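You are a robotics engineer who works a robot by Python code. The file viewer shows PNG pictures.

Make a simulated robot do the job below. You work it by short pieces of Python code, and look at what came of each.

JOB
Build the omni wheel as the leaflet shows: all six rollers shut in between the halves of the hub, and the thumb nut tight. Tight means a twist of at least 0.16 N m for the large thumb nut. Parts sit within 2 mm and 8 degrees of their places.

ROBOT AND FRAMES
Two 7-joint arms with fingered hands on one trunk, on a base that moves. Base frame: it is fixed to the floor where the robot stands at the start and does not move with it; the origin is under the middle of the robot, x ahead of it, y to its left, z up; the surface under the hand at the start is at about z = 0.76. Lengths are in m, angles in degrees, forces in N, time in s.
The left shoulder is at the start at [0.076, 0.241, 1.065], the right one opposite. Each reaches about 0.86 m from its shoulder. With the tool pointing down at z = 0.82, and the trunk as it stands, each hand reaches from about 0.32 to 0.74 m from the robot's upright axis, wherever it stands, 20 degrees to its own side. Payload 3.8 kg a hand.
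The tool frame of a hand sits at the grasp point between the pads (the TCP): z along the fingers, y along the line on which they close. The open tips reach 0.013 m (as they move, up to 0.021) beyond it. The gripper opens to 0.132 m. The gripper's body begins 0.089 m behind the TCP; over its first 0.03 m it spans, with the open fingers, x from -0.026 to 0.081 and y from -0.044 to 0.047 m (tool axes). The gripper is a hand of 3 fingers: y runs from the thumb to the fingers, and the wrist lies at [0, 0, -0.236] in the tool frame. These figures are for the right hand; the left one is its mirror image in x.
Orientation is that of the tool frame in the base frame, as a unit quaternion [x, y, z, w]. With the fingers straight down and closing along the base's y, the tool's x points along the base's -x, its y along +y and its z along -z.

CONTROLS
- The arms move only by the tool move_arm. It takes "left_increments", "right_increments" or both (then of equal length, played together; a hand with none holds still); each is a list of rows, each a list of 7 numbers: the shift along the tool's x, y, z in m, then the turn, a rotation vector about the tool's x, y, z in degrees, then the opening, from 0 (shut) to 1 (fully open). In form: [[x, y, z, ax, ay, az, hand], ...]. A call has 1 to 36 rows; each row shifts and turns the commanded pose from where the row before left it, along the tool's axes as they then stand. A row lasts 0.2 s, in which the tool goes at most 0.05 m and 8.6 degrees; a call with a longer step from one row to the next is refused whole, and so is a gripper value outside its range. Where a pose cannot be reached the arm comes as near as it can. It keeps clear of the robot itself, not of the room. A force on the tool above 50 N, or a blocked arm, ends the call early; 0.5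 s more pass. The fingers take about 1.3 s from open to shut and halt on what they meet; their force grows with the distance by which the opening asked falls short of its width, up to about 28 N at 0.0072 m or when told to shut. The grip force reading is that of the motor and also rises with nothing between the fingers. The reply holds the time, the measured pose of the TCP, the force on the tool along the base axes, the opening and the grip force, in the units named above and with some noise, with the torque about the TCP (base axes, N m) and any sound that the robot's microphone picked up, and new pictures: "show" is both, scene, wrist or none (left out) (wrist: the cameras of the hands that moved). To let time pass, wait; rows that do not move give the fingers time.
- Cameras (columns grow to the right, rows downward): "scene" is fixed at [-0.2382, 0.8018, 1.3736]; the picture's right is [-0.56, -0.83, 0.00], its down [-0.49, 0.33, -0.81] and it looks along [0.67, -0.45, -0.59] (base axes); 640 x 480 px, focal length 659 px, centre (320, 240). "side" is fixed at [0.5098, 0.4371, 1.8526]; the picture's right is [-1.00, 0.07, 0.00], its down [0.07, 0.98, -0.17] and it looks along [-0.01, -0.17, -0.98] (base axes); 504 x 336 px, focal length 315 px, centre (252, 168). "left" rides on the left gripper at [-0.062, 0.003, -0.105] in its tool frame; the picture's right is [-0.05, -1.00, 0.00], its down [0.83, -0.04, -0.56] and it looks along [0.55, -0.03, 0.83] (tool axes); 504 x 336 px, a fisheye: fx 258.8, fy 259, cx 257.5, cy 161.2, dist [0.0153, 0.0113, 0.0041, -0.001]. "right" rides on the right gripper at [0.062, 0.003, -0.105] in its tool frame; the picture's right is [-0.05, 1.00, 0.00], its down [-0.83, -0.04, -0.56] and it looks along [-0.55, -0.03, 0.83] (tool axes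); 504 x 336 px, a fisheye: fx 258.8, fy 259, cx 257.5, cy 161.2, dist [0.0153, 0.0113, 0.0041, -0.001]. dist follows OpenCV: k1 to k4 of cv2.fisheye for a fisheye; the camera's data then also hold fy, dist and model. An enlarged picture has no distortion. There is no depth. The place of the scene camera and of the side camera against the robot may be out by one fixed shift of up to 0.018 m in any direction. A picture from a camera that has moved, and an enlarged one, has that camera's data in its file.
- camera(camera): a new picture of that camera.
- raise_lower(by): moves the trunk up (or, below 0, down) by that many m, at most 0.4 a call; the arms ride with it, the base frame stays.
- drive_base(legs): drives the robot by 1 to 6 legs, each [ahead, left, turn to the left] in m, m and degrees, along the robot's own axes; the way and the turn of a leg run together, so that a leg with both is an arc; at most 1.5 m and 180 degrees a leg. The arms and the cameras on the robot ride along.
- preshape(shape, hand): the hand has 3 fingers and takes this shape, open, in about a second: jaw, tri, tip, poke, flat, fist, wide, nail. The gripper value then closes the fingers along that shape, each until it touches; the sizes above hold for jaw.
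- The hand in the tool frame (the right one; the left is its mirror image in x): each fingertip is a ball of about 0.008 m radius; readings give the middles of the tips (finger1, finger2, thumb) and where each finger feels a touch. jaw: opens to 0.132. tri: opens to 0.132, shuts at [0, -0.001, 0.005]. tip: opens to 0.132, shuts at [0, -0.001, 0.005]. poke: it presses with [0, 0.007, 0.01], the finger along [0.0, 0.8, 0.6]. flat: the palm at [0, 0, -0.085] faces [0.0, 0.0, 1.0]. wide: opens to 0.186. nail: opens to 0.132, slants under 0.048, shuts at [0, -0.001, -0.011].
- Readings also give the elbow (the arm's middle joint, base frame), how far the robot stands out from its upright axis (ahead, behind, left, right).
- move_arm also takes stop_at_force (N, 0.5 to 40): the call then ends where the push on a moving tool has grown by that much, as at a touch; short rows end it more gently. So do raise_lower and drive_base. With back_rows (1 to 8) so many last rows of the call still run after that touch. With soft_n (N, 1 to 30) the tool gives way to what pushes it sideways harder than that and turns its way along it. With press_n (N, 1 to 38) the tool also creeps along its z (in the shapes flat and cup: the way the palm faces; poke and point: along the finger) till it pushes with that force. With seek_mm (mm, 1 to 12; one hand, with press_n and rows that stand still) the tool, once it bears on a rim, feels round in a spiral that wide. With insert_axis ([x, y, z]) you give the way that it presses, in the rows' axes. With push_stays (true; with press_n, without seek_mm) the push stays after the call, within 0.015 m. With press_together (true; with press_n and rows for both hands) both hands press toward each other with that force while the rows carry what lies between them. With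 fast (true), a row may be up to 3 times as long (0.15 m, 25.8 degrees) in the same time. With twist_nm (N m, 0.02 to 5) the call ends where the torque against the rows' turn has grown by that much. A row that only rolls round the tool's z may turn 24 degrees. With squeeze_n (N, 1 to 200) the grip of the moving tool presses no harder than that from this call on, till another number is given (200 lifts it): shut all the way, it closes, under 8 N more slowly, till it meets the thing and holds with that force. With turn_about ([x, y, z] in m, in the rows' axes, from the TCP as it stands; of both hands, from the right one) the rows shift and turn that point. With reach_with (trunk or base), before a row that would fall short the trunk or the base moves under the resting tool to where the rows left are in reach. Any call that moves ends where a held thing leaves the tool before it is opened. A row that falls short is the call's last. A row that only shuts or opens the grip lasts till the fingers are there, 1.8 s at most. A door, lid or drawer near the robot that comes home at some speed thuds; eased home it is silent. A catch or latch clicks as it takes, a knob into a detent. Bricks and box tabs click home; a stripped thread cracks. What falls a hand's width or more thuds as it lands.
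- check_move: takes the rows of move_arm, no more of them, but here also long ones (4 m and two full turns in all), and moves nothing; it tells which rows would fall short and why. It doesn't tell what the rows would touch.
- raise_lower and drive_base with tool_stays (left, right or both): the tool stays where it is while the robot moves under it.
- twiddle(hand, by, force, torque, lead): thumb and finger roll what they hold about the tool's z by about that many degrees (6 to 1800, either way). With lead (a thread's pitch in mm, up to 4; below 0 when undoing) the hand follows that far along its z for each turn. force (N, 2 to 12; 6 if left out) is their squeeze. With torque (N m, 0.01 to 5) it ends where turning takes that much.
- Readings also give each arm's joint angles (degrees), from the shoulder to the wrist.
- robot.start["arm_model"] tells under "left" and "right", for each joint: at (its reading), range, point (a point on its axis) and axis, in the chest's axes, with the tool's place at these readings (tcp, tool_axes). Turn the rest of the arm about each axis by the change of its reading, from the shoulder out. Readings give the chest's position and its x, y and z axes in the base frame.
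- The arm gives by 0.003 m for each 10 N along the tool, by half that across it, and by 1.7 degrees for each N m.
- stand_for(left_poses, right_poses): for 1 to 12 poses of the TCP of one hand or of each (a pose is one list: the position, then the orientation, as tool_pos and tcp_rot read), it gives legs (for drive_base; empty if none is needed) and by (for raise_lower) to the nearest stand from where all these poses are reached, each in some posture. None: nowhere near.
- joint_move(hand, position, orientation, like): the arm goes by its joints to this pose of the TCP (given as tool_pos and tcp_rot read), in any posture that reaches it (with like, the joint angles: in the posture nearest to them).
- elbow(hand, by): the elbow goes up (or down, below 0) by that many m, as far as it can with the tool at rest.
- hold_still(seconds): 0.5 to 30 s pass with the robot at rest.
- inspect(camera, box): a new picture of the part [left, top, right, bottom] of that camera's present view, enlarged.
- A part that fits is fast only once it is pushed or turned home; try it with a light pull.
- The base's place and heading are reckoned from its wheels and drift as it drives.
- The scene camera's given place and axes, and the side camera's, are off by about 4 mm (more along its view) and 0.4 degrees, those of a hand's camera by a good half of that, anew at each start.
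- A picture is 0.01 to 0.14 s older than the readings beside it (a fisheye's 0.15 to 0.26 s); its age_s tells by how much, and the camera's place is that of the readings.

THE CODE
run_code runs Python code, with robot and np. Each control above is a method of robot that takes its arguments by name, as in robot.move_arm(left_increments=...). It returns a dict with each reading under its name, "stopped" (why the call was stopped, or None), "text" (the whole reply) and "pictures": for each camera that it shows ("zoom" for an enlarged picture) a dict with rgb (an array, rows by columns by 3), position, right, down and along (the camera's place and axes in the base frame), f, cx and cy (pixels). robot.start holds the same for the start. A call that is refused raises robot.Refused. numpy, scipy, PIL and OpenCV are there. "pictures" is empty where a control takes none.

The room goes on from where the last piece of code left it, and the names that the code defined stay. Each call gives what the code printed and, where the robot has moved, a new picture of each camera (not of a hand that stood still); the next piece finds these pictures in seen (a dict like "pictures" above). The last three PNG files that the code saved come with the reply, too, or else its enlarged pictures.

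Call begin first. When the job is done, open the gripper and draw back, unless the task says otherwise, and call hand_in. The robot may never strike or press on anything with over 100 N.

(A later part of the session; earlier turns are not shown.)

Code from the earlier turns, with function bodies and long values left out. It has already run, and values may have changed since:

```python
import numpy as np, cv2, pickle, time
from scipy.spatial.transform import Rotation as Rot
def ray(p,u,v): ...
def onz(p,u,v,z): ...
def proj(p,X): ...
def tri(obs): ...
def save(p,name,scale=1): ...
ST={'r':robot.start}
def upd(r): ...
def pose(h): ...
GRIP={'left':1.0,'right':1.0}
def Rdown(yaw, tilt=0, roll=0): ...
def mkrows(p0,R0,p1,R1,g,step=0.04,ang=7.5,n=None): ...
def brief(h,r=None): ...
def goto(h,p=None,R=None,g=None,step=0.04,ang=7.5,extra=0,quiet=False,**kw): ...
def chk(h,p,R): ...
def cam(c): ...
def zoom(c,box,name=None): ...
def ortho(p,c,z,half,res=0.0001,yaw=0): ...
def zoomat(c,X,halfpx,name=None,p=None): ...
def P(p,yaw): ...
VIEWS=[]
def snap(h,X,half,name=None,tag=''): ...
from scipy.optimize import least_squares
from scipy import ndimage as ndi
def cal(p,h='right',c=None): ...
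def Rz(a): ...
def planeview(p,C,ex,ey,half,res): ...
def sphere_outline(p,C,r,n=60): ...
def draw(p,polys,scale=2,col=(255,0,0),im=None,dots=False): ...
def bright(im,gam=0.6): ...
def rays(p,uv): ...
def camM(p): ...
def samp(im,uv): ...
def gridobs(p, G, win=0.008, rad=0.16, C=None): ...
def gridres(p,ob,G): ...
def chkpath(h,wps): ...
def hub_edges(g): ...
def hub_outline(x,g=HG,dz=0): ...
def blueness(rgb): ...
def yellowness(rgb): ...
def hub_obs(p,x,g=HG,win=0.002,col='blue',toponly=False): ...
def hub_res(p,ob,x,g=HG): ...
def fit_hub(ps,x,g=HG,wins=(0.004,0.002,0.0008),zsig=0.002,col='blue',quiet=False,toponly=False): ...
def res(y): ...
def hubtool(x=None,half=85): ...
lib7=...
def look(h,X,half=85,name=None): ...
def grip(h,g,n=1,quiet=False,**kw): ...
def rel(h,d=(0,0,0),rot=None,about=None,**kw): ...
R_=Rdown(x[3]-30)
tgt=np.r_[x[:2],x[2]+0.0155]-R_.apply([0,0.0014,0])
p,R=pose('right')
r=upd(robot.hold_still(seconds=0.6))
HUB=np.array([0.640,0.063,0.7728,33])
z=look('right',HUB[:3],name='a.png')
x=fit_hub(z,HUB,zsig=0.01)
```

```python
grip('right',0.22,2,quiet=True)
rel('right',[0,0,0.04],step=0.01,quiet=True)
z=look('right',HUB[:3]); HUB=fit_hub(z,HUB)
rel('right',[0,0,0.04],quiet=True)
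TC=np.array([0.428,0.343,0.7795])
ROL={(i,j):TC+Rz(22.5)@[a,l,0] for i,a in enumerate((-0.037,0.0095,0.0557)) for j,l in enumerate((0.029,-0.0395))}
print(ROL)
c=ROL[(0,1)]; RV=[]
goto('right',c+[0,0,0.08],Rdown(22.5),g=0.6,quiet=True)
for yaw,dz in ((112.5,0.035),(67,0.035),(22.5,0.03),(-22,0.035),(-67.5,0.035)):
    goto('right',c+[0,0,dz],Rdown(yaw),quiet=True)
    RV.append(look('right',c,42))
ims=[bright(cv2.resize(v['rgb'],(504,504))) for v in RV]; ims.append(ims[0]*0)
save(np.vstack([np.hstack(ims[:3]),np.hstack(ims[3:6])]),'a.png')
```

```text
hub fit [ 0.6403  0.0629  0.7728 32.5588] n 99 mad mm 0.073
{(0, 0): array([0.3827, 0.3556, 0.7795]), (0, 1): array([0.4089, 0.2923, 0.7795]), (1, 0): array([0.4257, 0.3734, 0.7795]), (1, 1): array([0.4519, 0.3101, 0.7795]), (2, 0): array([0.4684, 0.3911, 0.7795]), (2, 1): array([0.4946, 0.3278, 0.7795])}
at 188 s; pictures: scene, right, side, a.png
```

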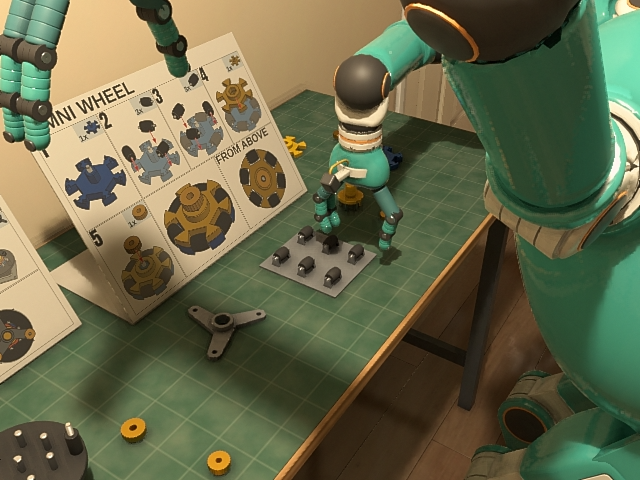

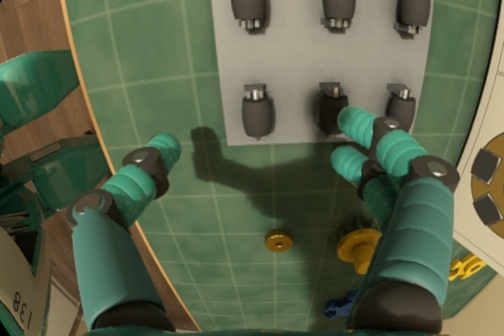

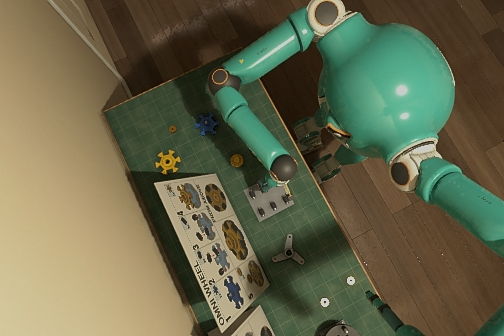

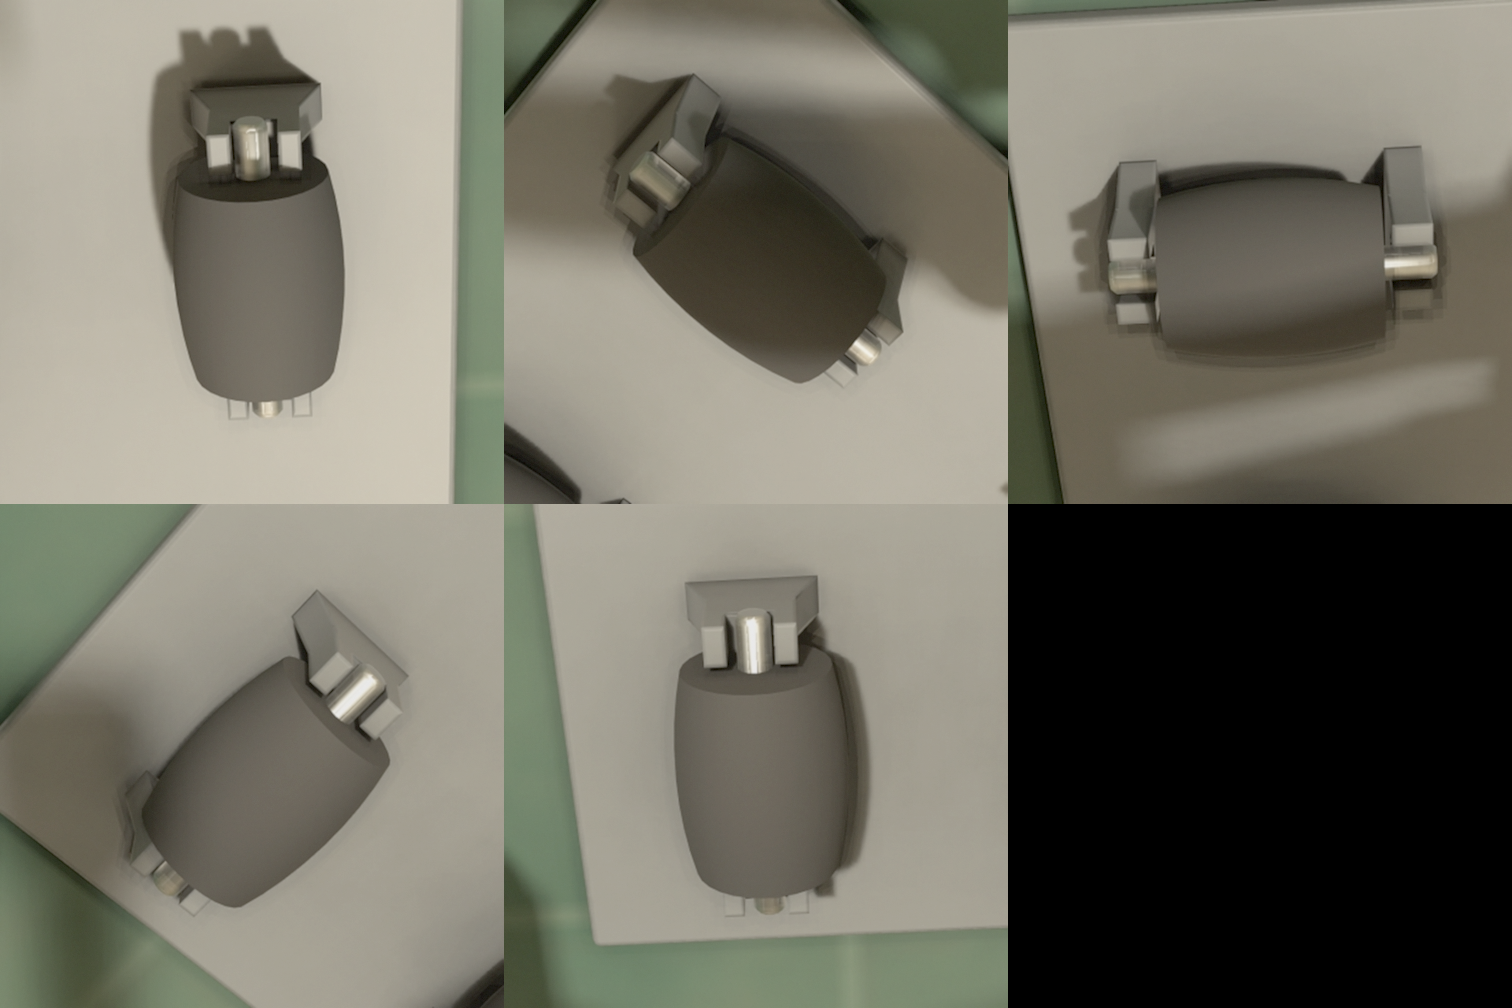

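```python
lib8=r'''
RG=dict(r0=0.0088,r1=0.0072,L=0.011,rp=0.0018,Lp=0.016)
def rol_axis(x):
    ya,pi=np.radians(x[3:5]); return np.array([np.cos(ya)*np.cos(pi),np.sin(ya)*np.cos(pi),np.sin(pi)])
def rol_curves(p,x,g=None):
    g=g or RG; c=np.array(x[:3]); a=rol_axis(x); o=np.array(p['position'])-c
    s0=o@a; e1=o-s0*a; D=np.linalg.norm(e1); e1=e1/D; e2=np.cross(a,e1); sg=1 if s0>0 else -1
    k=(g['r0']-g['r1'])/g['L']**2
    def pt(s,r,ph): return c+np.outer(s,a)+(r*np.cos(ph))[:,None]*e1+(r*np.sin(ph))[:,None]*e2
    out={}
    s=np.linspace(-1,1,21)*g['L']; r=g['r0']-k*s*s; dr=-2*k*s
    ph=np.arccos(np.clip((r+dr*(s0-s))/D,-1,1))
    out['s1']=pt(s,r,ph); out['s2']=pt(s,r,-ph)
    t=np.radians(np.linspace(-80,80,19)); one=np.ones(len(t))
    out['nt']=pt(one*sg*g['L'],one*g['r1'],t); out['ft']=pt(-one*sg*g['L'],one*g['r1'],t)
    if abs(s0)>g['L']*2:
        t2=np.radians(np.linspace(90,140,8)); o2=np.ones(8)
        out['nb1']=pt(o2*sg*g['L'],o2*g['r1'],t2); out['nb2']=pt(o2*sg*g['L'],o2*g['r1'],-t2)
    s=np.linspace(g['L'],g['Lp']-0.0004,7); o7=np.ones(7)
    for nm,q in (('n',sg),('f',-sg)):
        out['p1'+nm]=pt(q*s,o7*g['rp'],o7*np.pi/2); out['p2'+nm]=pt(q*s,o7*g['rp'],-o7*np.pi/2)
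    t=np.radians(np.linspace(-60,60,7))
    out['pef']=pt(-sg*o7*g['Lp'],o7*(g['rp']-0.0003),t); out['pen']=pt(sg*o7*g['Lp'],o7*(g['rp']-0.0003),t+np.pi)
    out['pr']=pt(sg*o7*g['L'],o7*g['rp'],t)
    return out
ROLKEYS=('s1','s2','nt','ft','nb1','nb2')
def rol_pts(p,x,g,keys):
    cs=rol_curves(p,x,g); U=[];N=[];X=[]
    for k in keys:
        if k not in cs: continue
        uv=proj(p,cs[k]); t=uv[2:]-uv[:-2]; t/=np.linalg.norm(t,axis=1)[:,None]
        U.append(uv[1:-1]); N.append(np.c_[-t[:,1],t[:,0]]); X.append(cs[k][1:-1])
    return np.vstack(U),np.vstack(N),np.vstack(X)
def edge_search(p,U,N,win,teal=True):
    f=p.get('_g')
    if f is None: f=p['_g']=ndi.gaussian_filter(255*(p['rgb']/255.)**0.5,(0.8,0.8,0))
    t=np.arange(-win-3,win+3.01,0.25); Tn=np.c_[N[:,1],-N[:,0]]
    uv=U[:,None,None,:]+t[None,:,None,None]*N[:,None,None,:]+np.array([-2,-1,0,1,2.])[None,None,:,None]*Tn[:,None,None,:]
    v=np.stack([samp(f[...,j],uv) for j in range(3)],-1).mean(2)
    d=np.linalg.norm(v[:,8:]-v[:,:-8],axis=2); tt=t[4:-4]
    w=d*np.exp(-0.5*(tt/(win*1.0))**2); k=np.argmax(w[:,8:-8],1)+8
    for _ in range(6):
        i=np.arange(len(k)); k=np.clip(k+(d[i,np.minimum(k+1,d.shape[1]-1)]>d[i,k])*1-(d[i,k-1]>d[i,k])*1,1,d.shape[1]-2)
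    ok=(d[i,k]>4)&(abs(tt[k])<=win)
    if teal:
        def tl(c): return (c[:,1]>c[:,0]*1.17)&(c[:,2]>c[:,0]*1.08)&(c[:,1]>c[:,2]*0.98)
        ok&=~(tl(v[i,np.clip(k-6,0,len(t)-1)])|tl(v[i,np.clip(k+14,0,len(t)-1)]))
    return U+tt[k][:,None]*N,ok
def fit_rol(p,x,g=None,wins=(14,7,3,2),keys=ROLKEYS,sig=(0.005,0.005,0.002,5,3),quiet=False):
    x=np.array(x,float); x0=x.copy()
    for win in wins:
        U,N,_=rol_pts(p,x,g,keys); E,ok=edge_search(p,U,N,win)
        def res(y):
            U2,N2,_=rol_pts(p,y,g,keys); return np.r_[((U2-E)*N2).sum(1)[ok]/0.7,(y-x0)/np.array(sig)]
        s=least_squares(res,x,loss='cauchy',f_scale=max(1,win/4),x_scale=[1e-3,1e-3,1e-3,1,1]); x=s.x
    if not quiet: print('roller fit',x,'n',ok.sum(),'mad px %.2f'%(0.7*np.median(np.abs(s.fun))))
    return x
def show_rol(p,x,scale=1.5,im=None,g=None):
    if im is None: q=dict(p); q['rgb']=bright(p['rgb'])
    else: q=p
    return draw(q,list(rol_curves(p,x,g).values()),scale,(255,255,0),im,dots=True)
'''
open('lib8.py','w').write(lib8); exec(lib8)
xs=[fit_rol(v,[*c,112.5,0],sig=(0.005,0.005,0.0007,2,0.5),wins=(20,12,6,3)) for v in RV]
for win in (6,3):
    EE=[]
    for v,x in zip(RV,xs):
        U,N,_=rol_pts(v,x,RG,ROLKEYS); EE.append(edge_search(v,U,N,win))
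    def res(y):
        g=dict(RG,r0=y[0],r1=y[1],L=y[2]); out=[]
        for j,(v,(E,ok)) in enumerate(zip(RV,EE)):
            U,N,_=rol_pts(v,np.r_[y[3:6]+y[7+3*j:10+3*j],y[6],0],g,ROLKEYS); out.append(((U-E)*N).sum(1)[ok]/0.7)
        return np.r_[np.concatenate(out),y[7:]/0.0006]
    m=np.mean(xs,0)
    s=least_squares(res,np.r_[RG['r0'],RG['r1'],RG['L'],m[:4],(np.array(xs)[:,:3]-m[:3]).ravel()],loss='soft_l1',x_scale=np.r_[[1e-3]*6,1,[1e-3]*15]); y=s.x
    RG.update(r0=y[0],r1=y[1],L=y[2]); xs=[np.r_[y[3:6]+y[7+3*j:10+3*j],y[6],0] for j in range(5)]
    print(y[:3]*1000,y[3:7],np.round(y[7:]*1000,1),np.median(abs(s.fun)))
ims=[show_rol(v,x,1) for v,x in zip(RV,xs)]; ims.append(ims[0]*0)
save(np.vstack([np.hstack(ims[:3]),np.hstack(ims[3:6])]),'a.png')
```

```text
roller fit [  0.4089   0.2912   0.7823 113.1097  -2.8066] n 77 mad px 0.66
roller fit [  0.4076   0.2914   0.7804 114.336    5.4115] n 79 mad px 0.66
Traceback (most recent call last):
  File "code34", line 65, in <module>
    xs=[fit_rol(v,[*c,112.5,0],sig=(0.005,0.005,0.0007,2,0.5),wins=(20,12,6,3)) for v in RV]
        ~~~~~~~^^^^^^^^^^^^^^^^^^^^^^^^^^^^^^^^^^^^^^^^^^^^^^^^^^^^^^^^^^^^^^^^
ValueError: operands could not be broadcast together with shapes (84,2) (72,2)
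at 188 s; pictures: none, as the robot has not moved
```

```python
lib8=lib8.replace("def rol_curves(p,x,g=None):","def rol_curves(p,x,g=None):").replace("sg=1 if s0>0 else -1","sg=p.setdefault('_sg',1 if s0>0 else -1); p.setdefault('_far',abs(s0)>g['L']*2)").replace("if abs(s0)>g['L']*2:","if p['_far']:")
lib8=lib8.replace("return np.r_[((U2-E)*N2).sum(1)[ok]/0.7,(y-x0)/np.array(sig)]","e=((U2-E)*N2).sum(1)[ok]/0.7; fs=max(1,win/4); return np.r_[np.sign(e)*fs*np.sqrt(np.log1p((e/fs)**2)),(y-x0)/np.array(sig)]").replace("loss='cauchy',f_scale=max(1,win/4),","").replace("x=np.array(x,float); x0=x.copy()","x=np.array(x,float); x0=x.copy(); p.pop('_sg',0); p.pop('_far',0)")
open('lib8.py','w').write(lib8); exec(lib8)
xs=[fit_rol(v,[*c,112.5,0],sig=(0.005,0.005,0.0003,0.3,0.1),wins=(20,12,6,3)) for v in RV]
for win in (8,5,3):
    EE=[]
    for v,x in zip(RV,xs):
        U,N,_=rol_pts(v,x,RG,ROLKEYS); EE.append(edge_search(v,U,N,win))
    def res(y):
        g=dict(RG,r0=y[0],r1=y[1],L=y[2]); out=[]
        for j,(v,(E,ok)) in enumerate(zip(RV,EE)):
            U,N,_=rol_pts(v,np.r_[y[3:6]+y[7+3*j:10+3*j],y[6],0],g,ROLKEYS); out.append(((U-E)*N).sum(1)[ok]/0.7)
        return np.r_[np.concatenate(out),y[7:]/0.0006]
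    m=np.mean(xs,0)
    s=least_squares(res,np.r_[RG['r0'],RG['r1'],RG['L'],m[:4],(np.array(xs)[:,:3]-m[:3]).ravel()],loss='soft_l1',x_scale=np.r_[[1e-3]*6,1,[1e-3]*15]); y=s.x
    RG.update(r0=y[0],r1=y[1],L=y[2]); xs=[np.r_[y[3:6]+y[7+3*j:10+3*j],y[6],0] for j in range(5)]
    print(y[:3]*1000,y[3:7],np.round(y[7:]*1000,1),np.median(abs(s.fun)))
ims=[show_rol(v,x,1) for v,x in zip(RV,xs)]; ims.append(ims[0]*0)
save(np.vstack([np.hstack(ims[:3]),np.hstack(ims[3:6])]),'a.png')
```

```text
roller fit [  0.4084   0.2925   0.7797 111.9368  -0.1087] n 82 mad px 0.52
roller fit [  0.4078   0.2919   0.7794 111.9103  -0.061 ] n 82 mad px 0.58
roller fit [  0.4087   0.2931   0.7793 112.714    0.0006] n 72 mad px 0.41
roller fit [  0.4101   0.293    0.7799 112.4944   0.0643] n 77 mad px 0.61
roller fit [  0.4093   0.2929   0.7795 112.2638   0.0798] n 78 mad px 0.49
[ 8.8145  7.4777 10.8919] [  0.4088   0.2927   0.7792 112.6501] [-0.5 -0.1  0.2 -1.  -0.7 -0.2 -0.1  0.5 -0.1  1.3  0.2  0.6  0.5 -0.1 -0.4] 0.4385464191383267
[ 8.8153  7.4831 10.8837] [  0.4089   0.2927   0.7792 112.6786] [-0.5 -0.1  0.3 -1.  -0.7 -0.2  0.   0.6 -0.3  1.2  0.3  0.8  0.5 -0.1 -0.4] 0.402165102073255
[ 8.819   7.4663 10.8827] [  0.4089   0.2927   0.7792 112.6658] [-0.5 -0.1  0.3 -1.  -0.7 -0.1  0.   0.6 -0.5  1.2  0.3  0.8  0.4 -0.1 -0.3] 0.37103170926377893
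at 188 s; pictures: a.png
```

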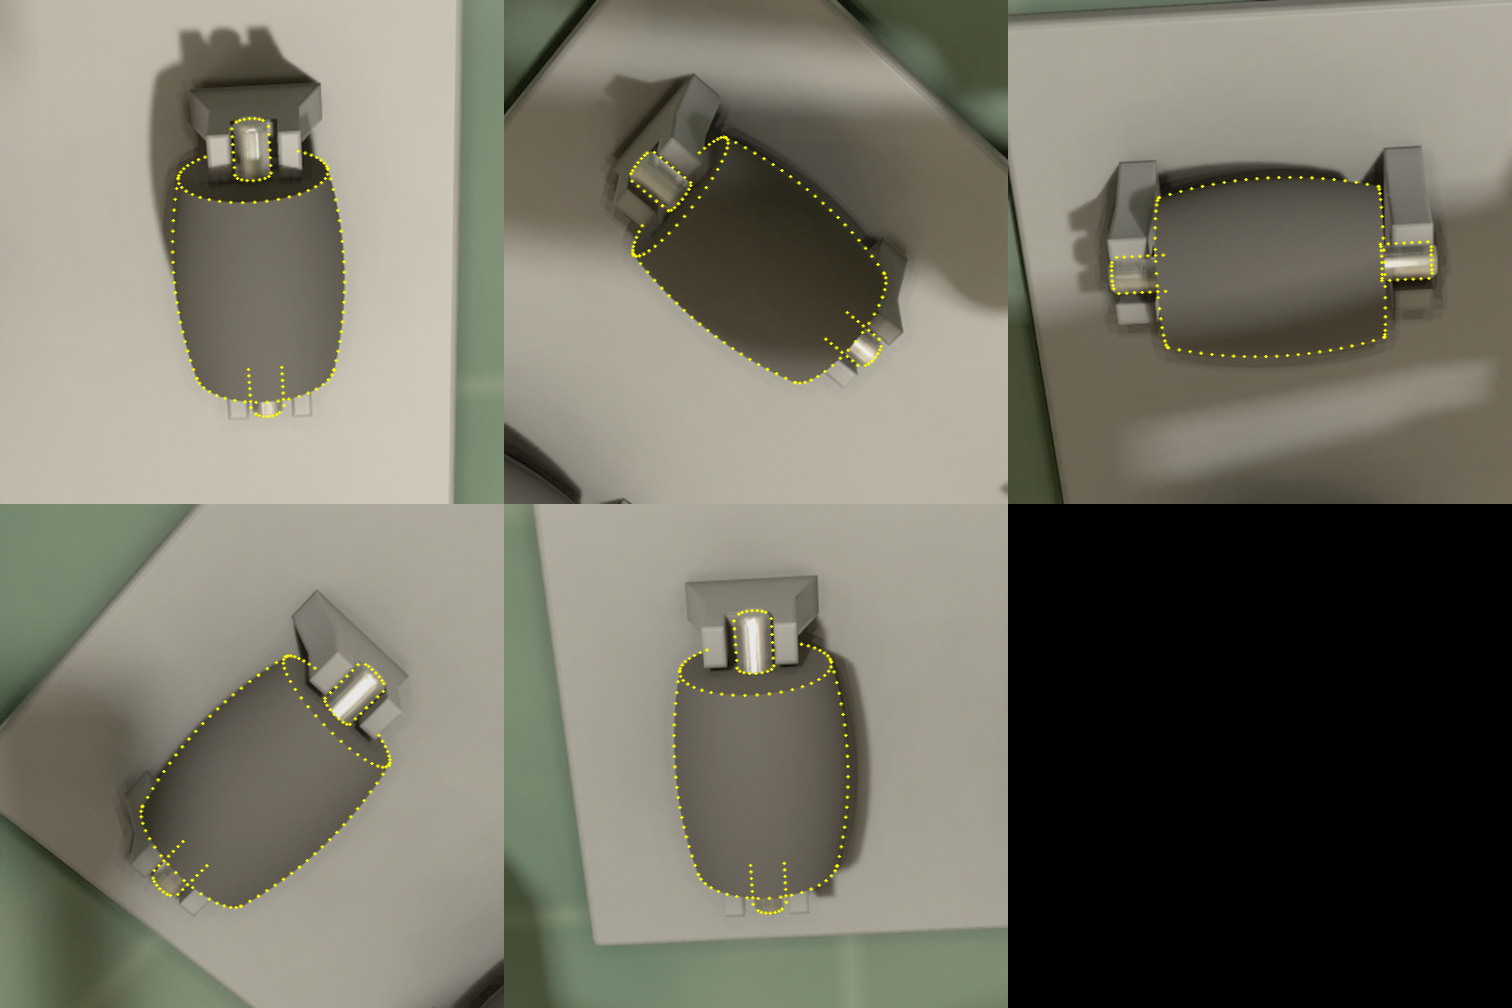

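```python
ZR=0.7792; RYAW=112.67
RT=np.array([0,-0.0002,0.008])   # wanted roller centre in tool frame
def intool(h,X): p,R=pose(h); return R.inv().apply(np.array(X)-p)
def pick_hover(c,psi):
    Rg=Rdown(psi)
    z=look('right',c,42); x=fit_rol(z,[*c[:2],ZR,RYAW,0],sig=(0.005,0.005,0.0005,0.5,0.1),wins=(20,12,6,3))
    goto('right',x[:3]-Rg.apply(RT),Rg,step=0.008,stop_at_force=4,quiet=True)
    for it in range(3):
        z=look('right',c,48); x=fit_rol(z,[*x[:2],ZR,RYAW,0],sig=(0.003,0.003,0.001,0.5,0.1),wins=(12,6,3,2))
        e=intool('right',x[:3])-RT; print('err mm',np.round(e*1000,2))
        if max(abs(e[0]),abs(e[1])*0.7,abs(e[2])*0.6)<0.0006 or it==2: break
        rel('right',pose('right')[1].apply(e),stop_at_force=4,quiet=True)
    save(show_rol(z,x),'a.png'); return x
grip('right',0.18,2,quiet=True)
x=pick_hover(np.array([0.4089,0.2927,ZR]),-67.33)
zoomat('scene',x[:3]+[0,0,0.015],50,'b.png');
```

```text
roller fit [  0.4094   0.2928   0.7792 112.5773  -0.0341] n 82 mad px 0.20
roller fit [  0.4094   0.2928   0.7787 112.705    0.0194] n 82 mad px 0.23
err mm [-0.08  1.94 -1.36]
roller fit [  0.4088   0.2935   0.7789 112.5908   0.0039] n 82 mad px 0.24
err mm [ 0.79 -1.1   0.82]
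roller fit [  0.4086   0.2928   0.7782 112.5409   0.0056] n 82 mad px 0.23
err mm [-1.61 -1.96  1.87]
at 195 s; pictures: scene, right, side, a.png, b.png
```

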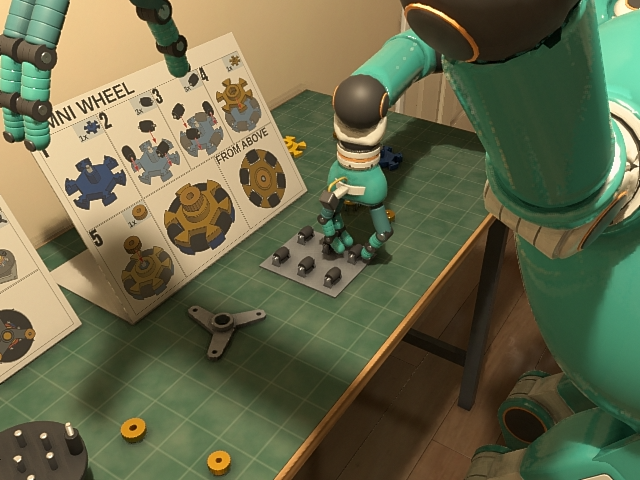

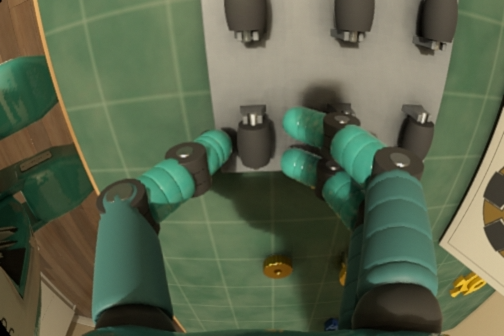

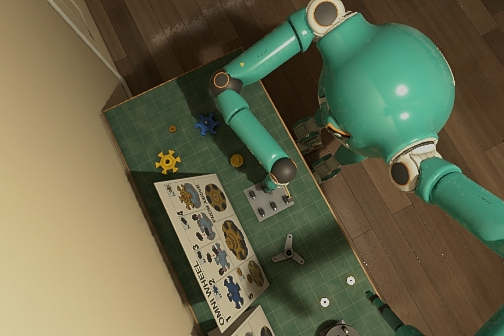

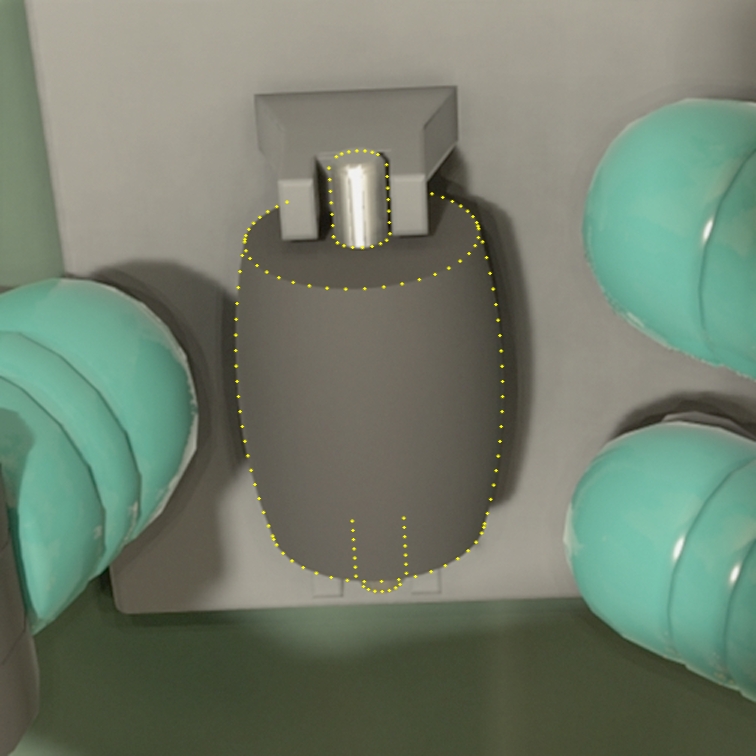

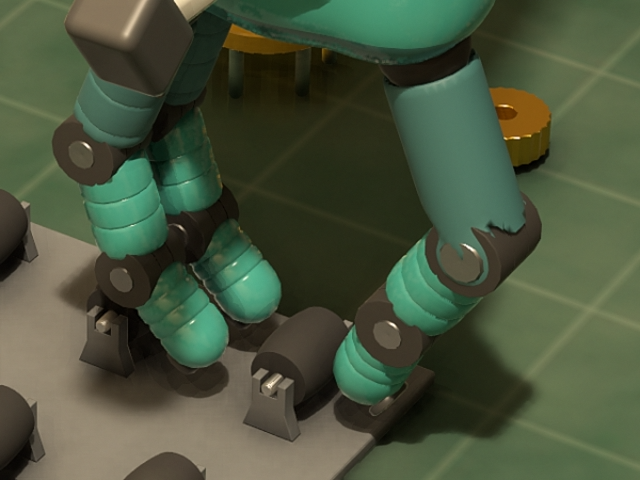

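```python
def step(h,d,rv=(0,0,0),n=1,extra=0,**kw):
    g=GRIP[h]; return upd(robot.move_arm(**{h+'_increments':[[*(np.array(d,float)/n),*(np.array(rv,float)/n),g]]*n+[[0,0,0,0,0,0,g]]*extra},**kw))
step('right',[0,0,-0.015],n=2)
c=np.array([0.4089,0.2927,ZR])
def meas():
    z=look('right',c,42); x=fit_rol(z,[*c[:2],ZR,RYAW,0],sig=(0.004,0.004,0.003,0.5,0.1),wins=(20,12,6,3,2),quiet=True); return intool('right',x[:3])
m0=meas(); cum=np.zeros(3)
for kw in ({},{'stop_at_force':4}):
  print(kw)
  for d in ([0,0,0],[2,0,0],[2,0,0],[-2,0,0],[-2,0,0],[0,2,0],[0,-2,0],[0,-2,0],[0,2,0],[0,0,2],[0,0,-2],[0.7,0,0],[0.7,0,0],[0,0.7,0],[-1.4,-0.7,0]):
    cum+=d; r=step('right',np.array(d)/1000,**kw); m=meas()
    print(d,'cum',cum,'true',np.round((m0-m)*1000,2),'err',np.round((m0-m)*1000-cum,2),r['right_joint angles'],r['chest position'])
```

```text
{}
[0, 0, 0] cum [0. 0. 0.] true [-0.03 -0.14  0.18] err [-0.03 -0.14  0.18] [104.1, 22.7, -70.8, 103.6, 79.2, -94.7, 101.3] [0.1346, 0.0892, 1.0769]
[2, 0, 0] cum [2. 0. 0.] true [1.61 0.21 1.8 ] err [-0.39  0.21  1.8 ] [104.1, 22.4, -70.8, 103.3, 79.2, -94.7, 101.2] [0.1346, 0.0892, 1.0769]
[2, 0, 0] cum [4. 0. 0.] true [ 4.6   0.47 -0.18] err [ 0.6   0.47 -0.18] [104.2, 22.1, -70.8, 102.9, 79.2, -94.7, 101.2] [0.1346, 0.0893, 1.0769]
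[-2, 0, 0] cum [2. 0. 0.] true [2.11 1.08 0.19] err [0.11 1.08 0.19] [104.1, 22.4, -70.8, 103.3, 79.2, -94.8, 101.2] [0.1346, 0.0891, 1.0769]
[-2, 0, 0] cum [0. 0. 0.] true [ 1.12  1.03 -1.24] err [ 1.12  1.03 -1.24] [104.0, 22.7, -70.7, 103.6, 79.2, -94.8, 101.3] [0.1346, 0.0891, 1.0769]
[0, 2, 0] cum [0. 2. 0.] true [-0.65  2.96  0.54] err [-0.65  0.96  0.54] [104.0, 22.8, -70.7, 103.3, 79.2, -94.7, 100.8] [0.1346, 0.0892, 1.0769]
[0, -2, 0] cum [0. 0. 0.] true [0.53 1.56 0.06] err [0.53 1.56 0.06] [104.3, 22.9, -71.5, 103.5, 79.5, -94.0, 101.2] [0.1343, 0.0888, 1.0785]
[0, -2, 0] cum [ 0. -2.  0.] true [ 1.57 -1.91  0.38] err [1.57 0.09 0.38] [104.2, 22.9, -71.5, 103.9, 79.5, -94.0, 101.7] [0.1344, 0.0888, 1.0785]
[0, 2, 0] cum [0. 0. 0.] true [-0.   -1.26  1.16] err [-0.   -1.26  1.16] [104.2, 22.9, -71.4, 103.5, 79.5, -94.0, 101.2] [0.1344, 0.0888, 1.0785]
[0, 0, 2] cum [0. 0. 2.] true [1.22 1.54 2.17] err [1.22 1.54 0.17] [104.0, 23.0, -71.6, 103.5, 79.3, -93.9, 101.1] [0.1345, 0.0888, 1.0785]
[0, 0, -2] cum [0. 0. 0.] true [-0.25  0.22 -0.06] err [-0.25  0.22 -0.06] [104.2, 23.0, -71.4, 103.6, 79.5, -94.0, 101.2] [0.1344, 0.0888, 1.0785]
[0.7, 0, 0] cum [0.7 0.  0. ] true [ 1.82 -0.2  -0.88] err [ 1.12 -0.2  -0.88] [104.2, 22.8, -71.4, 103.5, 79.5, -94.0, 101.2] [0.1344, 0.0888, 1.0785]
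[0.7, 0, 0] cum [1.4 0.  0. ] true [ 0.56 -0.18  0.54] err [-0.84 -0.18  0.54] [104.3, 22.6, -71.4, 103.2, 79.5, -94.0, 101.2] [0.1344, 0.0888, 1.0785]
[0, 0.7, 0] cum [1.4 0.7 0. ] true [ 0.58 -0.13  0.38] err [-0.82 -0.83  0.38] [104.3, 22.6, -71.4, 103.2, 79.5, -94.0, 101.2] [0.1344, 0.0888, 1.0785]
[-1.4, -0.7, 0] cum [0. 0. 0.] true [-0.37  0.32  1.64] err [-0.37  0.32  1.64] [104.1, 22.8, -71.5, 103.5, 79.4, -94.0, 101.2] [0.1344, 0.0888, 1.0785]
{'stop_at_force': 4}
[0, 0, 0] cum [0. 0. 0.] true [-0.3   0.19  1.55] err [-0.3   0.19  1.55] [104.2, 22.8, -71.4, 103.4, 79.4, -94.0, 101.1] [0.1344, 0.0888, 1.0785]
[2, 0, 0] cum [2. 0. 0.] true [0.33 0.35 1.85] err [-1.67  0.35  1.85] [104.3, 22.5, -71.4, 103.0, 79.4, -94.0, 101.1] [0.1344, 0.0888, 1.0785]
[2, 0, 0] cum [4. 0. 0.] true [3.84 1.72 0.64] err [-0.16  1.72  0.64] [104.4, 22.2, -71.4, 102.7, 79.4, -94.1, 101.1] [0.1344, 0.0888, 1.0785]
[-2, 0, 0] cum [2. 0. 0.] true [ 2.56 -1.21  0.89] err [ 0.56 -1.21  0.89] [104.3, 22.4, -71.4, 103.1, 79.4, -94.1, 101.2] [0.1344, 0.0888, 1.0785]
[-2, 0, 0] cum [0. 0. 0.] true [0.94 0.31 0.2 ] err [0.94 0.31 0.2 ] [104.2, 22.8, -71.4, 103.4, 79.4, -94.1, 101.2] [0.1344, 0.0888, 1.0785]
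[0, 2, 0] cum [0. 2. 0.] true [0.32 2.34 0.62] err [0.32 0.34 0.62] [104.2, 22.9, -71.3, 103.1, 79.4, -94.1, 100.8] [0.1344, 0.0888, 1.0785]
[0, -2, 0] cum [0. 0. 0.] true [-0.23  0.07  0.73] err [-0.23  0.07  0.73] [104.1, 22.7, -71.4, 103.5, 79.4, -94.1, 101.4] [0.1343, 0.0888, 1.0785]
[0, -2, 0] cum [ 0. -2.  0.] true [0.67 0.5  1.31] err [0.67 2.5  1.31] [104.1, 22.8, -71.4, 103.8, 79.4, -94.2, 101.5] [0.1344, 0.0888, 1.0785]
[0, 2, 0] cum [0. 0. 0.] true [-0.57  0.87  0.35] err [-0.57  0.87  0.35] [104.1, 22.7, -71.4, 103.5, 79.4, -94.2, 101.3] [0.1344, 0.0888, 1.0785]
[0, 0, 2] cum [0. 0. 2.] true [ 0.23 -1.05  2.65] err [ 0.23 -1.05  0.65] [103.9, 22.8, -71.5, 103.5, 79.1, -94.0, 101.2] [0.1344, 0.0888, 1.0785]
[0, 0, -2] cum [0. 0. 0.] true [ 0.74 -0.54 -0.41] err [ 0.74 -0.54 -0.41] [104.1, 22.8, -71.3, 103.6, 79.3, -94.2, 101.2] [0.1344, 0.0888, 1.0785]
[0.7, 0, 0] cum [0.7 0.  0. ] true [0.3  0.54 0.63] err [-0.4   0.54  0.63] [104.1, 22.8, -71.3, 103.3, 79.4, -94.1, 101.1] [0.1344, 0.0888, 1.0785]
[0.7, 0, 0] cum [1.4 0.  0. ] true [1.71 0.73 0.01] err [0.31 0.73 0.01] [104.1, 22.6, -71.3, 103.3, 79.3, -94.2, 101.2] [0.1344, 0.0888, 1.0785]
[0, 0.7, 0] cum [1.4 0.7 0. ] true [ 1.6   0.71 -0.02] err [ 0.2   0.01 -0.02] [104.1, 22.6, -71.3, 103.3, 79.3, -94.2, 101.2] [0.1344, 0.0888, 1.0785]
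[-1.4, -0.7, 0] cum [0. 0. 0.] true [0.65 1.25 0.47] err [0.65 1.25 0.47] [104.0, 22.9, -71.3, 103.6, 79.3, -94.2, 101.2] [0.1344, 0.0888, 1.0785]
at 227 s; pictures: scene, right, side, 509_zoom.png, 513_zoom.png, 517_zoom.png
```

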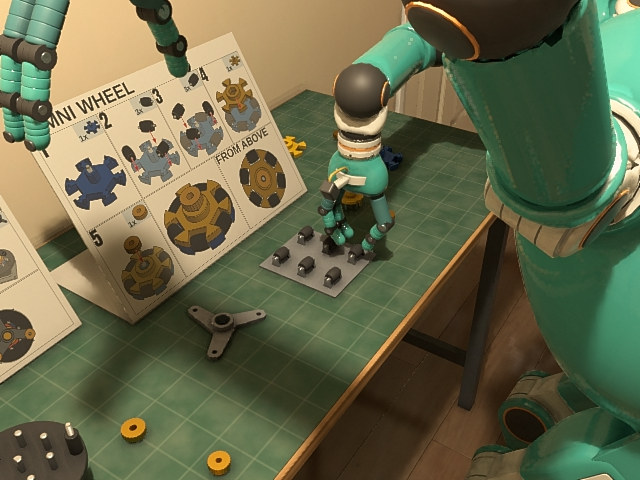

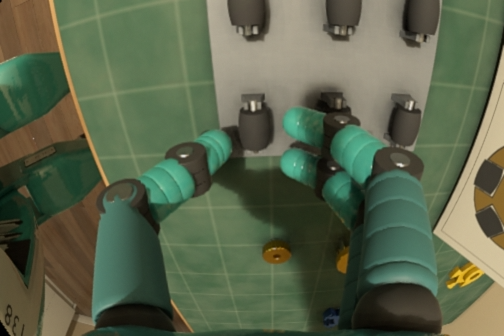

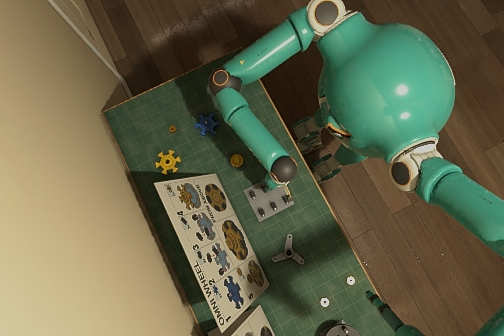

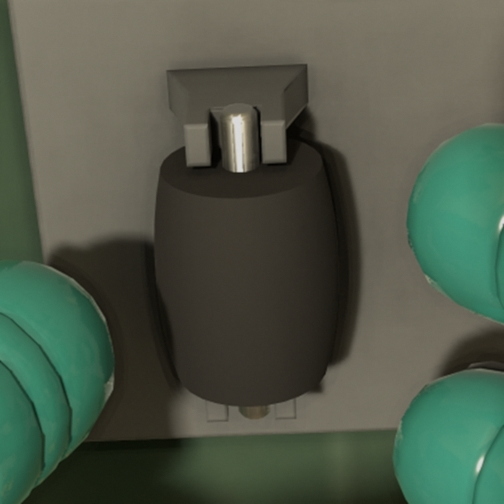

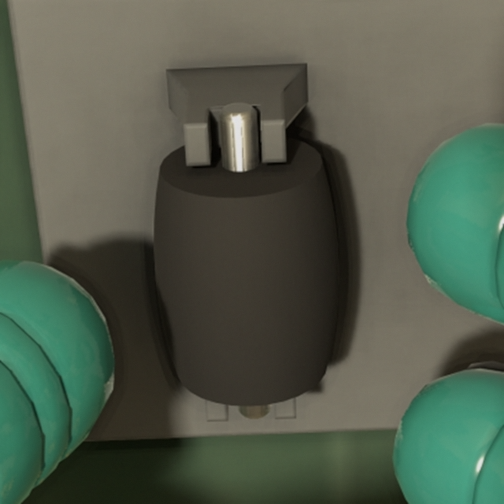

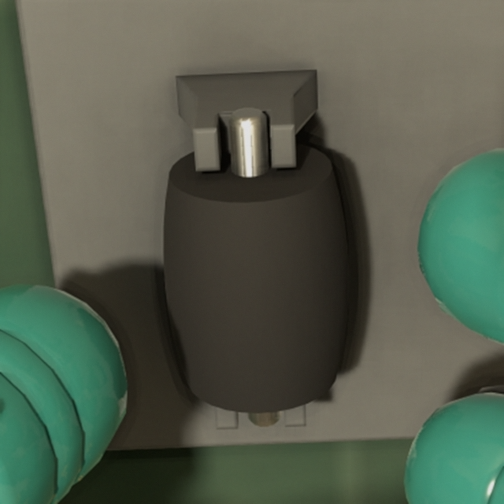

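```python
Ps=[];Rs=[]
for v in VIEWS:
    R=Rot.from_quat(v['q']); Ps.append(R.inv().apply(v['z']['position']-v['p'])); Rs.append(R.inv()*Rot.from_matrix(camM(v['z'])))
Ps=np.array(Ps); Rm=Rot.concatenate(Rs).mean()
print(Ps.mean(0)*1000,Ps.std(0)*1000, np.degrees(np.std([(Rm.inv()*r).as_rotvec() for r in Rs],0))); print(Rm.as_matrix().T)
lib9=r'''
def attach(p,h):
    t,R=pose(h); q=dict(p); q['position']=t+R.apply(MOUNT[h][0]); q['right'],q['down'],q['along']=(R*MOUNT[h][1]).as_matrix().T
    q['tp']=t; q['tR']=R; return q
def look(h,X,half=85,name=None,wait=0.5):
    if wait: upd(robot.hold_still(seconds=wait))
    full=attach(cam(h),h); z=zoomat(h,X,half,name,p=cal(full,h))
    ST['full']=cal(full,h)
    return cal(attach(z,h),h)
'''
open('lib9.py','w').write(lib9); exec(lib9)
MOUNT={'right':(Ps.mean(0),Rm)}
m0=meas(); cum=np.zeros(3)
for kw in ({},):
  for d in ([2,0,0],[2,0,0],[-2,0,0],[-2,0,0],[0,2,0],[0,-2,0],[0,-2,0],[0,2,0],[0,0,2],[0,0,-2],[0.5,0,0],[0.5,0,0],[0.5,0,0],[0,0.5,0],[0,0.5,0],[0,0.5,0],[-1.5,-1.5,0]):
    cum+=d; r=step('right',np.array(d)/1000,**kw); m=meas()
    print(d,'cum',cum,'true',np.round((m0-m)*1000,2),'err',np.round((m0-m)*1000-cum,2))
save(ST['full'],'a.png')
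```

```text
[  62.4044    3.4549 -104.6921] [0.9397 0.7328 0.8905] [0.0791 0.0944 0.0691]
[[-0.0516  0.9987  0.0005]
 [-0.8307 -0.0426 -0.5552]
 [-0.5544 -0.029   0.8317]]
[2, 0, 0] cum [2. 0. 0.] true [ 2.38 -0.23  0.71] err [ 0.38 -0.23  0.71]
[2, 0, 0] cum [4. 0. 0.] true [4.29 0.32 0.38] err [0.29 0.32 0.38]
[-2, 0, 0] cum [2. 0. 0.] true [ 2.92 -0.07  0.4 ] err [ 0.92 -0.07  0.4 ]
[-2, 0, 0] cum [0. 0. 0.] true [0.53 0.18 0.49] err [0.53 0.18 0.49]
[0, 2, 0] cum [0. 2. 0.] true [0.81 2.4  0.47] err [0.81 0.4  0.47]
[0, -2, 0] cum [0. 0. 0.] true [1.19 0.37 0.36] err [1.19 0.37 0.36]
[0, -2, 0] cum [ 0. -2.  0.] true [ 0.   -1.33  0.63] err [0.   0.67 0.63]
[0, 2, 0] cum [0. 0. 0.] true [0.26 0.94 0.59] err [0.26 0.94 0.59]
[0, 0, 2] cum [0. 0. 2.] true [-0.12  0.45  2.88] err [-0.12  0.45  0.88]
[0, 0, -2] cum [0. 0. 0.] true [ 0.84 -0.15  0.82] err [ 0.84 -0.15  0.82]
[0.5, 0, 0] cum [0.5 0.  0. ] true [ 0.87 -0.09 -0.33] err [ 0.37 -0.09 -0.33]
[0.5, 0, 0] cum [1. 0. 0.] true [ 1.67 -0.64 -0.12] err [ 0.67 -0.64 -0.12]
[0.5, 0, 0] cum [1.5 0.  0. ] true [ 1.63 -0.67 -0.08] err [ 0.13 -0.67 -0.08]
[0, 0.5, 0] cum [1.5 0.5 0. ] true [ 2.19  0.25 -0.2 ] err [ 0.69 -0.25 -0.2 ]
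[0, 0.5, 0] cum [1.5 1.  0. ] true [ 2.22  0.15 -0.18] err [ 0.72 -0.85 -0.18]
[0, 0.5, 0] cum [1.5 1.5 0. ] true [ 2.22  0.19 -0.24] err [ 0.72 -1.31 -0.24]
[-1.5, -1.5, 0] cum [0. 0. 0.] true [ 0.18 -0.93 -0.12] err [ 0.18 -0.93 -0.12]
at 244 s; pictures: scene, side, a.png
```

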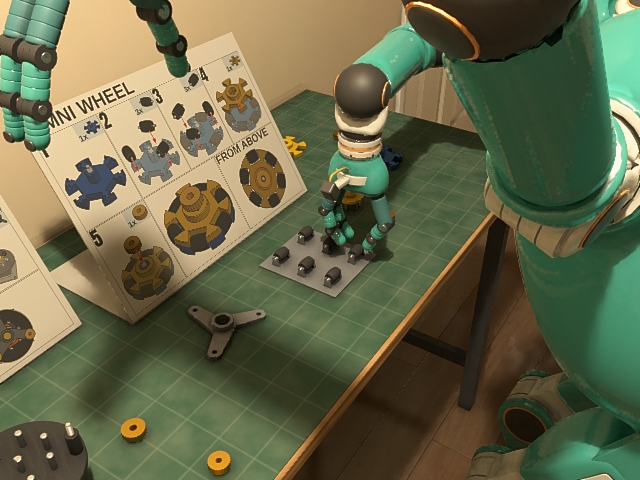

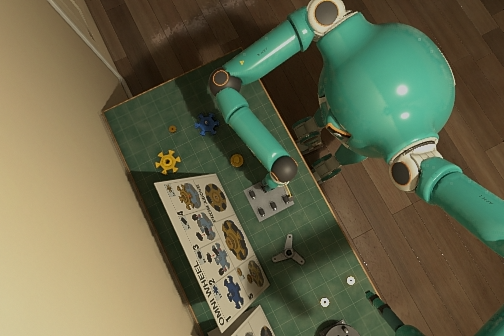

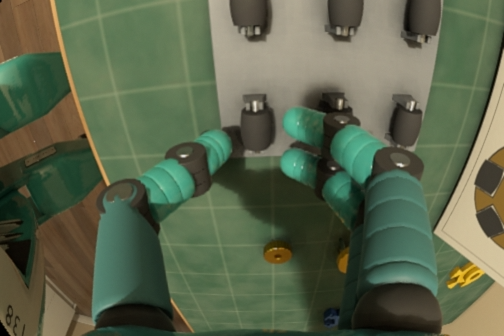

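```python
def tips_draw(z,im=None,scale=1.5,h='right',r=0.008):
    return draw(z,[sphere_outline(z,z['tp']+z['tR'].apply(t),r) for t in ST['r'][h+'_fingertips']],scale,(255,0,0),im,dots=True)
def pick_hover(c,psi,first=True):
    Rg=Rdown(psi)
    z=look('right',c,42); x=fit_rol(z,[*c[:2],ZR,RYAW,0],sig=(0.005,0.005,0.002,0.5,0.1),wins=(20,12,6,3),quiet=True)
    goto('right',x[:3]-Rg.apply(RT),Rg,step=0.008,stop_at_force=4,quiet=True)
    for it in range(6):
        z=look('right',c,55); x=fit_rol(z,[*x[:2],ZR,RYAW,0],sig=(0.003,0.003,0.003,0.5,0.1),wins=(16,8,4,2),quiet=True)
        e=intool('right',x[:3])-RT; print('err mm',np.round(e*1000,2),x)
        if max(abs(e[0])/0.0004,abs(e[1])/0.0007,abs(e[2])/0.0007)<1 or it==5: break
        step('right',e*0.85)
    save(tips_draw(z,show_rol(z,x)),'a.png'); return x
x=pick_hover(np.array([0.4089,0.2927,ZR]),-67.33)
print(ST['r']['right_fingertips'])
```

```text
err mm [-0.58 -0.52  0.15] [  0.4088   0.2936   0.7801 112.5578   0.0319]
err mm [-0.43 -0.62  0.24] [  0.4087   0.2937   0.7802 112.5709   0.0098]
err mm [0.04 0.2  0.42] [  0.4082   0.2936   0.7797 112.5559   0.0332]
[[0.0121, 0.0191, 0.0053], [-0.0122, 0.02, 0.005], [0.0001, -0.0215, 0.0052]]
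at 248 s; pictures: scene, right, side, a.png
```

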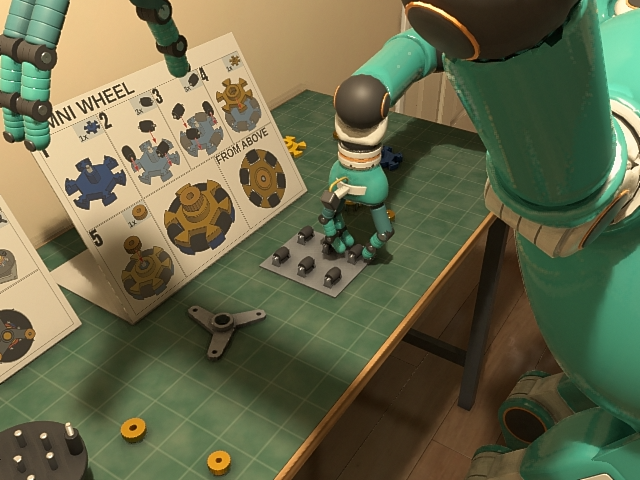

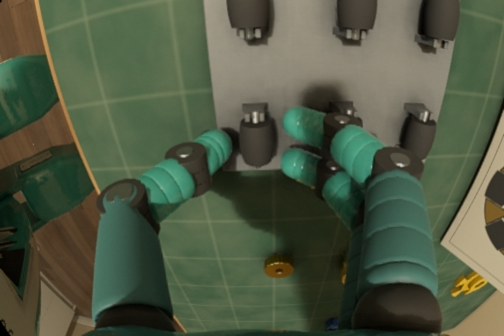

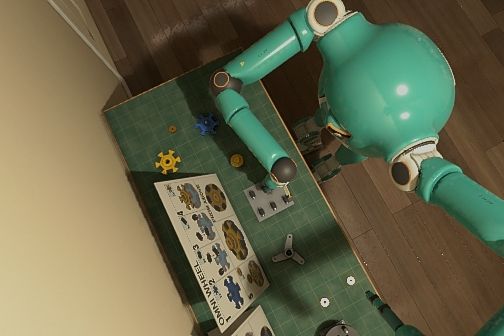

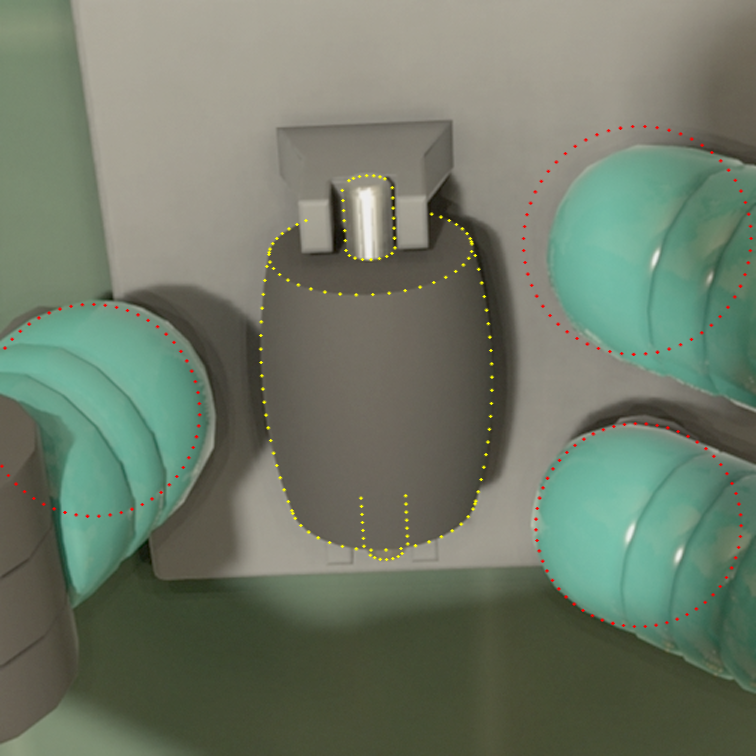

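```python
def rol_state(x,z):
    return z['tR'].inv().apply(x[:3]-z['tp']), z['tR'].inv().apply(rol_axis(x))
def rol_world(st,z=None):
    p,R=pose('right'); a=R.apply(st[1]); return np.r_[p+R.apply(st[0]),np.degrees(np.arctan2(a[1],a[0])),np.degrees(np.arcsin(a[2]))]
def held(st,name='a.png',half=50,sig=(0.003,0.003,0.003,5,5),wins=(16,8,4,2),keys=ROLKEYS+('p1n','p2n','pen')):
    upd(robot.hold_still(seconds=0.5)); x0=rol_world(st)
    z=look('right',x0[:3],half,wait=0); x=fit_rol(z,x0,sig=sig,wins=wins,keys=keys)
    st=rol_state(x,z); print('held',np.round(st[0]*1000,2),st[1])
    if name: save(show_rol(z,x),name)
    return st
st=rol_state(x,dict(tp=pose('right')[0],tR=pose('right')[1]))
r=grip('right',0.0,1,squeeze_n=5)
st=held(st,'a.png')
r=rel('right',[0,0,0.02],step=0.004,stop_at_force=4); print(r.get('right_touch'))
st=held(st,'b.png')
zoomat('scene',rol_world(st)[:3]+[0,0,0.01],50,'c.png');
```

```text
right pos [0.4086 0.2938 0.7886] yaw -67.2 z [ 0.0022  0.0033 -1.    ] F [0.3, -0.2, 0.1] M [0.01, -0.01, 0.01] w 0.012 gf 5.2 stop None
  tips [[0.012, 0.0129, 0.0053], [-0.0119, 0.0127, 0.0049], [-0.0007, -0.016, 0.0037]] {'right_touch': [[0.0103, 0.0069, 0.0098], [-0.0104, 0.0067, 0.0087], [0.0007, -0.0083, 0.0077]]}
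roller fit [  0.4085   0.2936   0.7798 112.4351  -0.1188] n 50 mad px 0.21
held [-0.12  0.34  8.69] [1.     0.0071 0.006 ]
right pos [0.4091 0.2923 0.8081] yaw -67.6 z [ 0.0006  0.0044 -1.    ] F [-0.4, -0.4, -0.5] M [-0.03, 0.03, -0.02] w 0.0116 gf 3.2 stop None
[[0.0102, 0.0075, 0.0078], [-0.0105, 0.0057, 0.0094], [-0.0011, -0.0073, 0.0077]]
roller fit [  0.4096   0.2925   0.7991 111.2888   0.4135] n 56 mad px 0.21
held [0.06 0.28 8.8 ] [ 0.9998  0.0199 -0.0049]
at 251 s; pictures: scene, right, side, a.png, b.png, c.png
```

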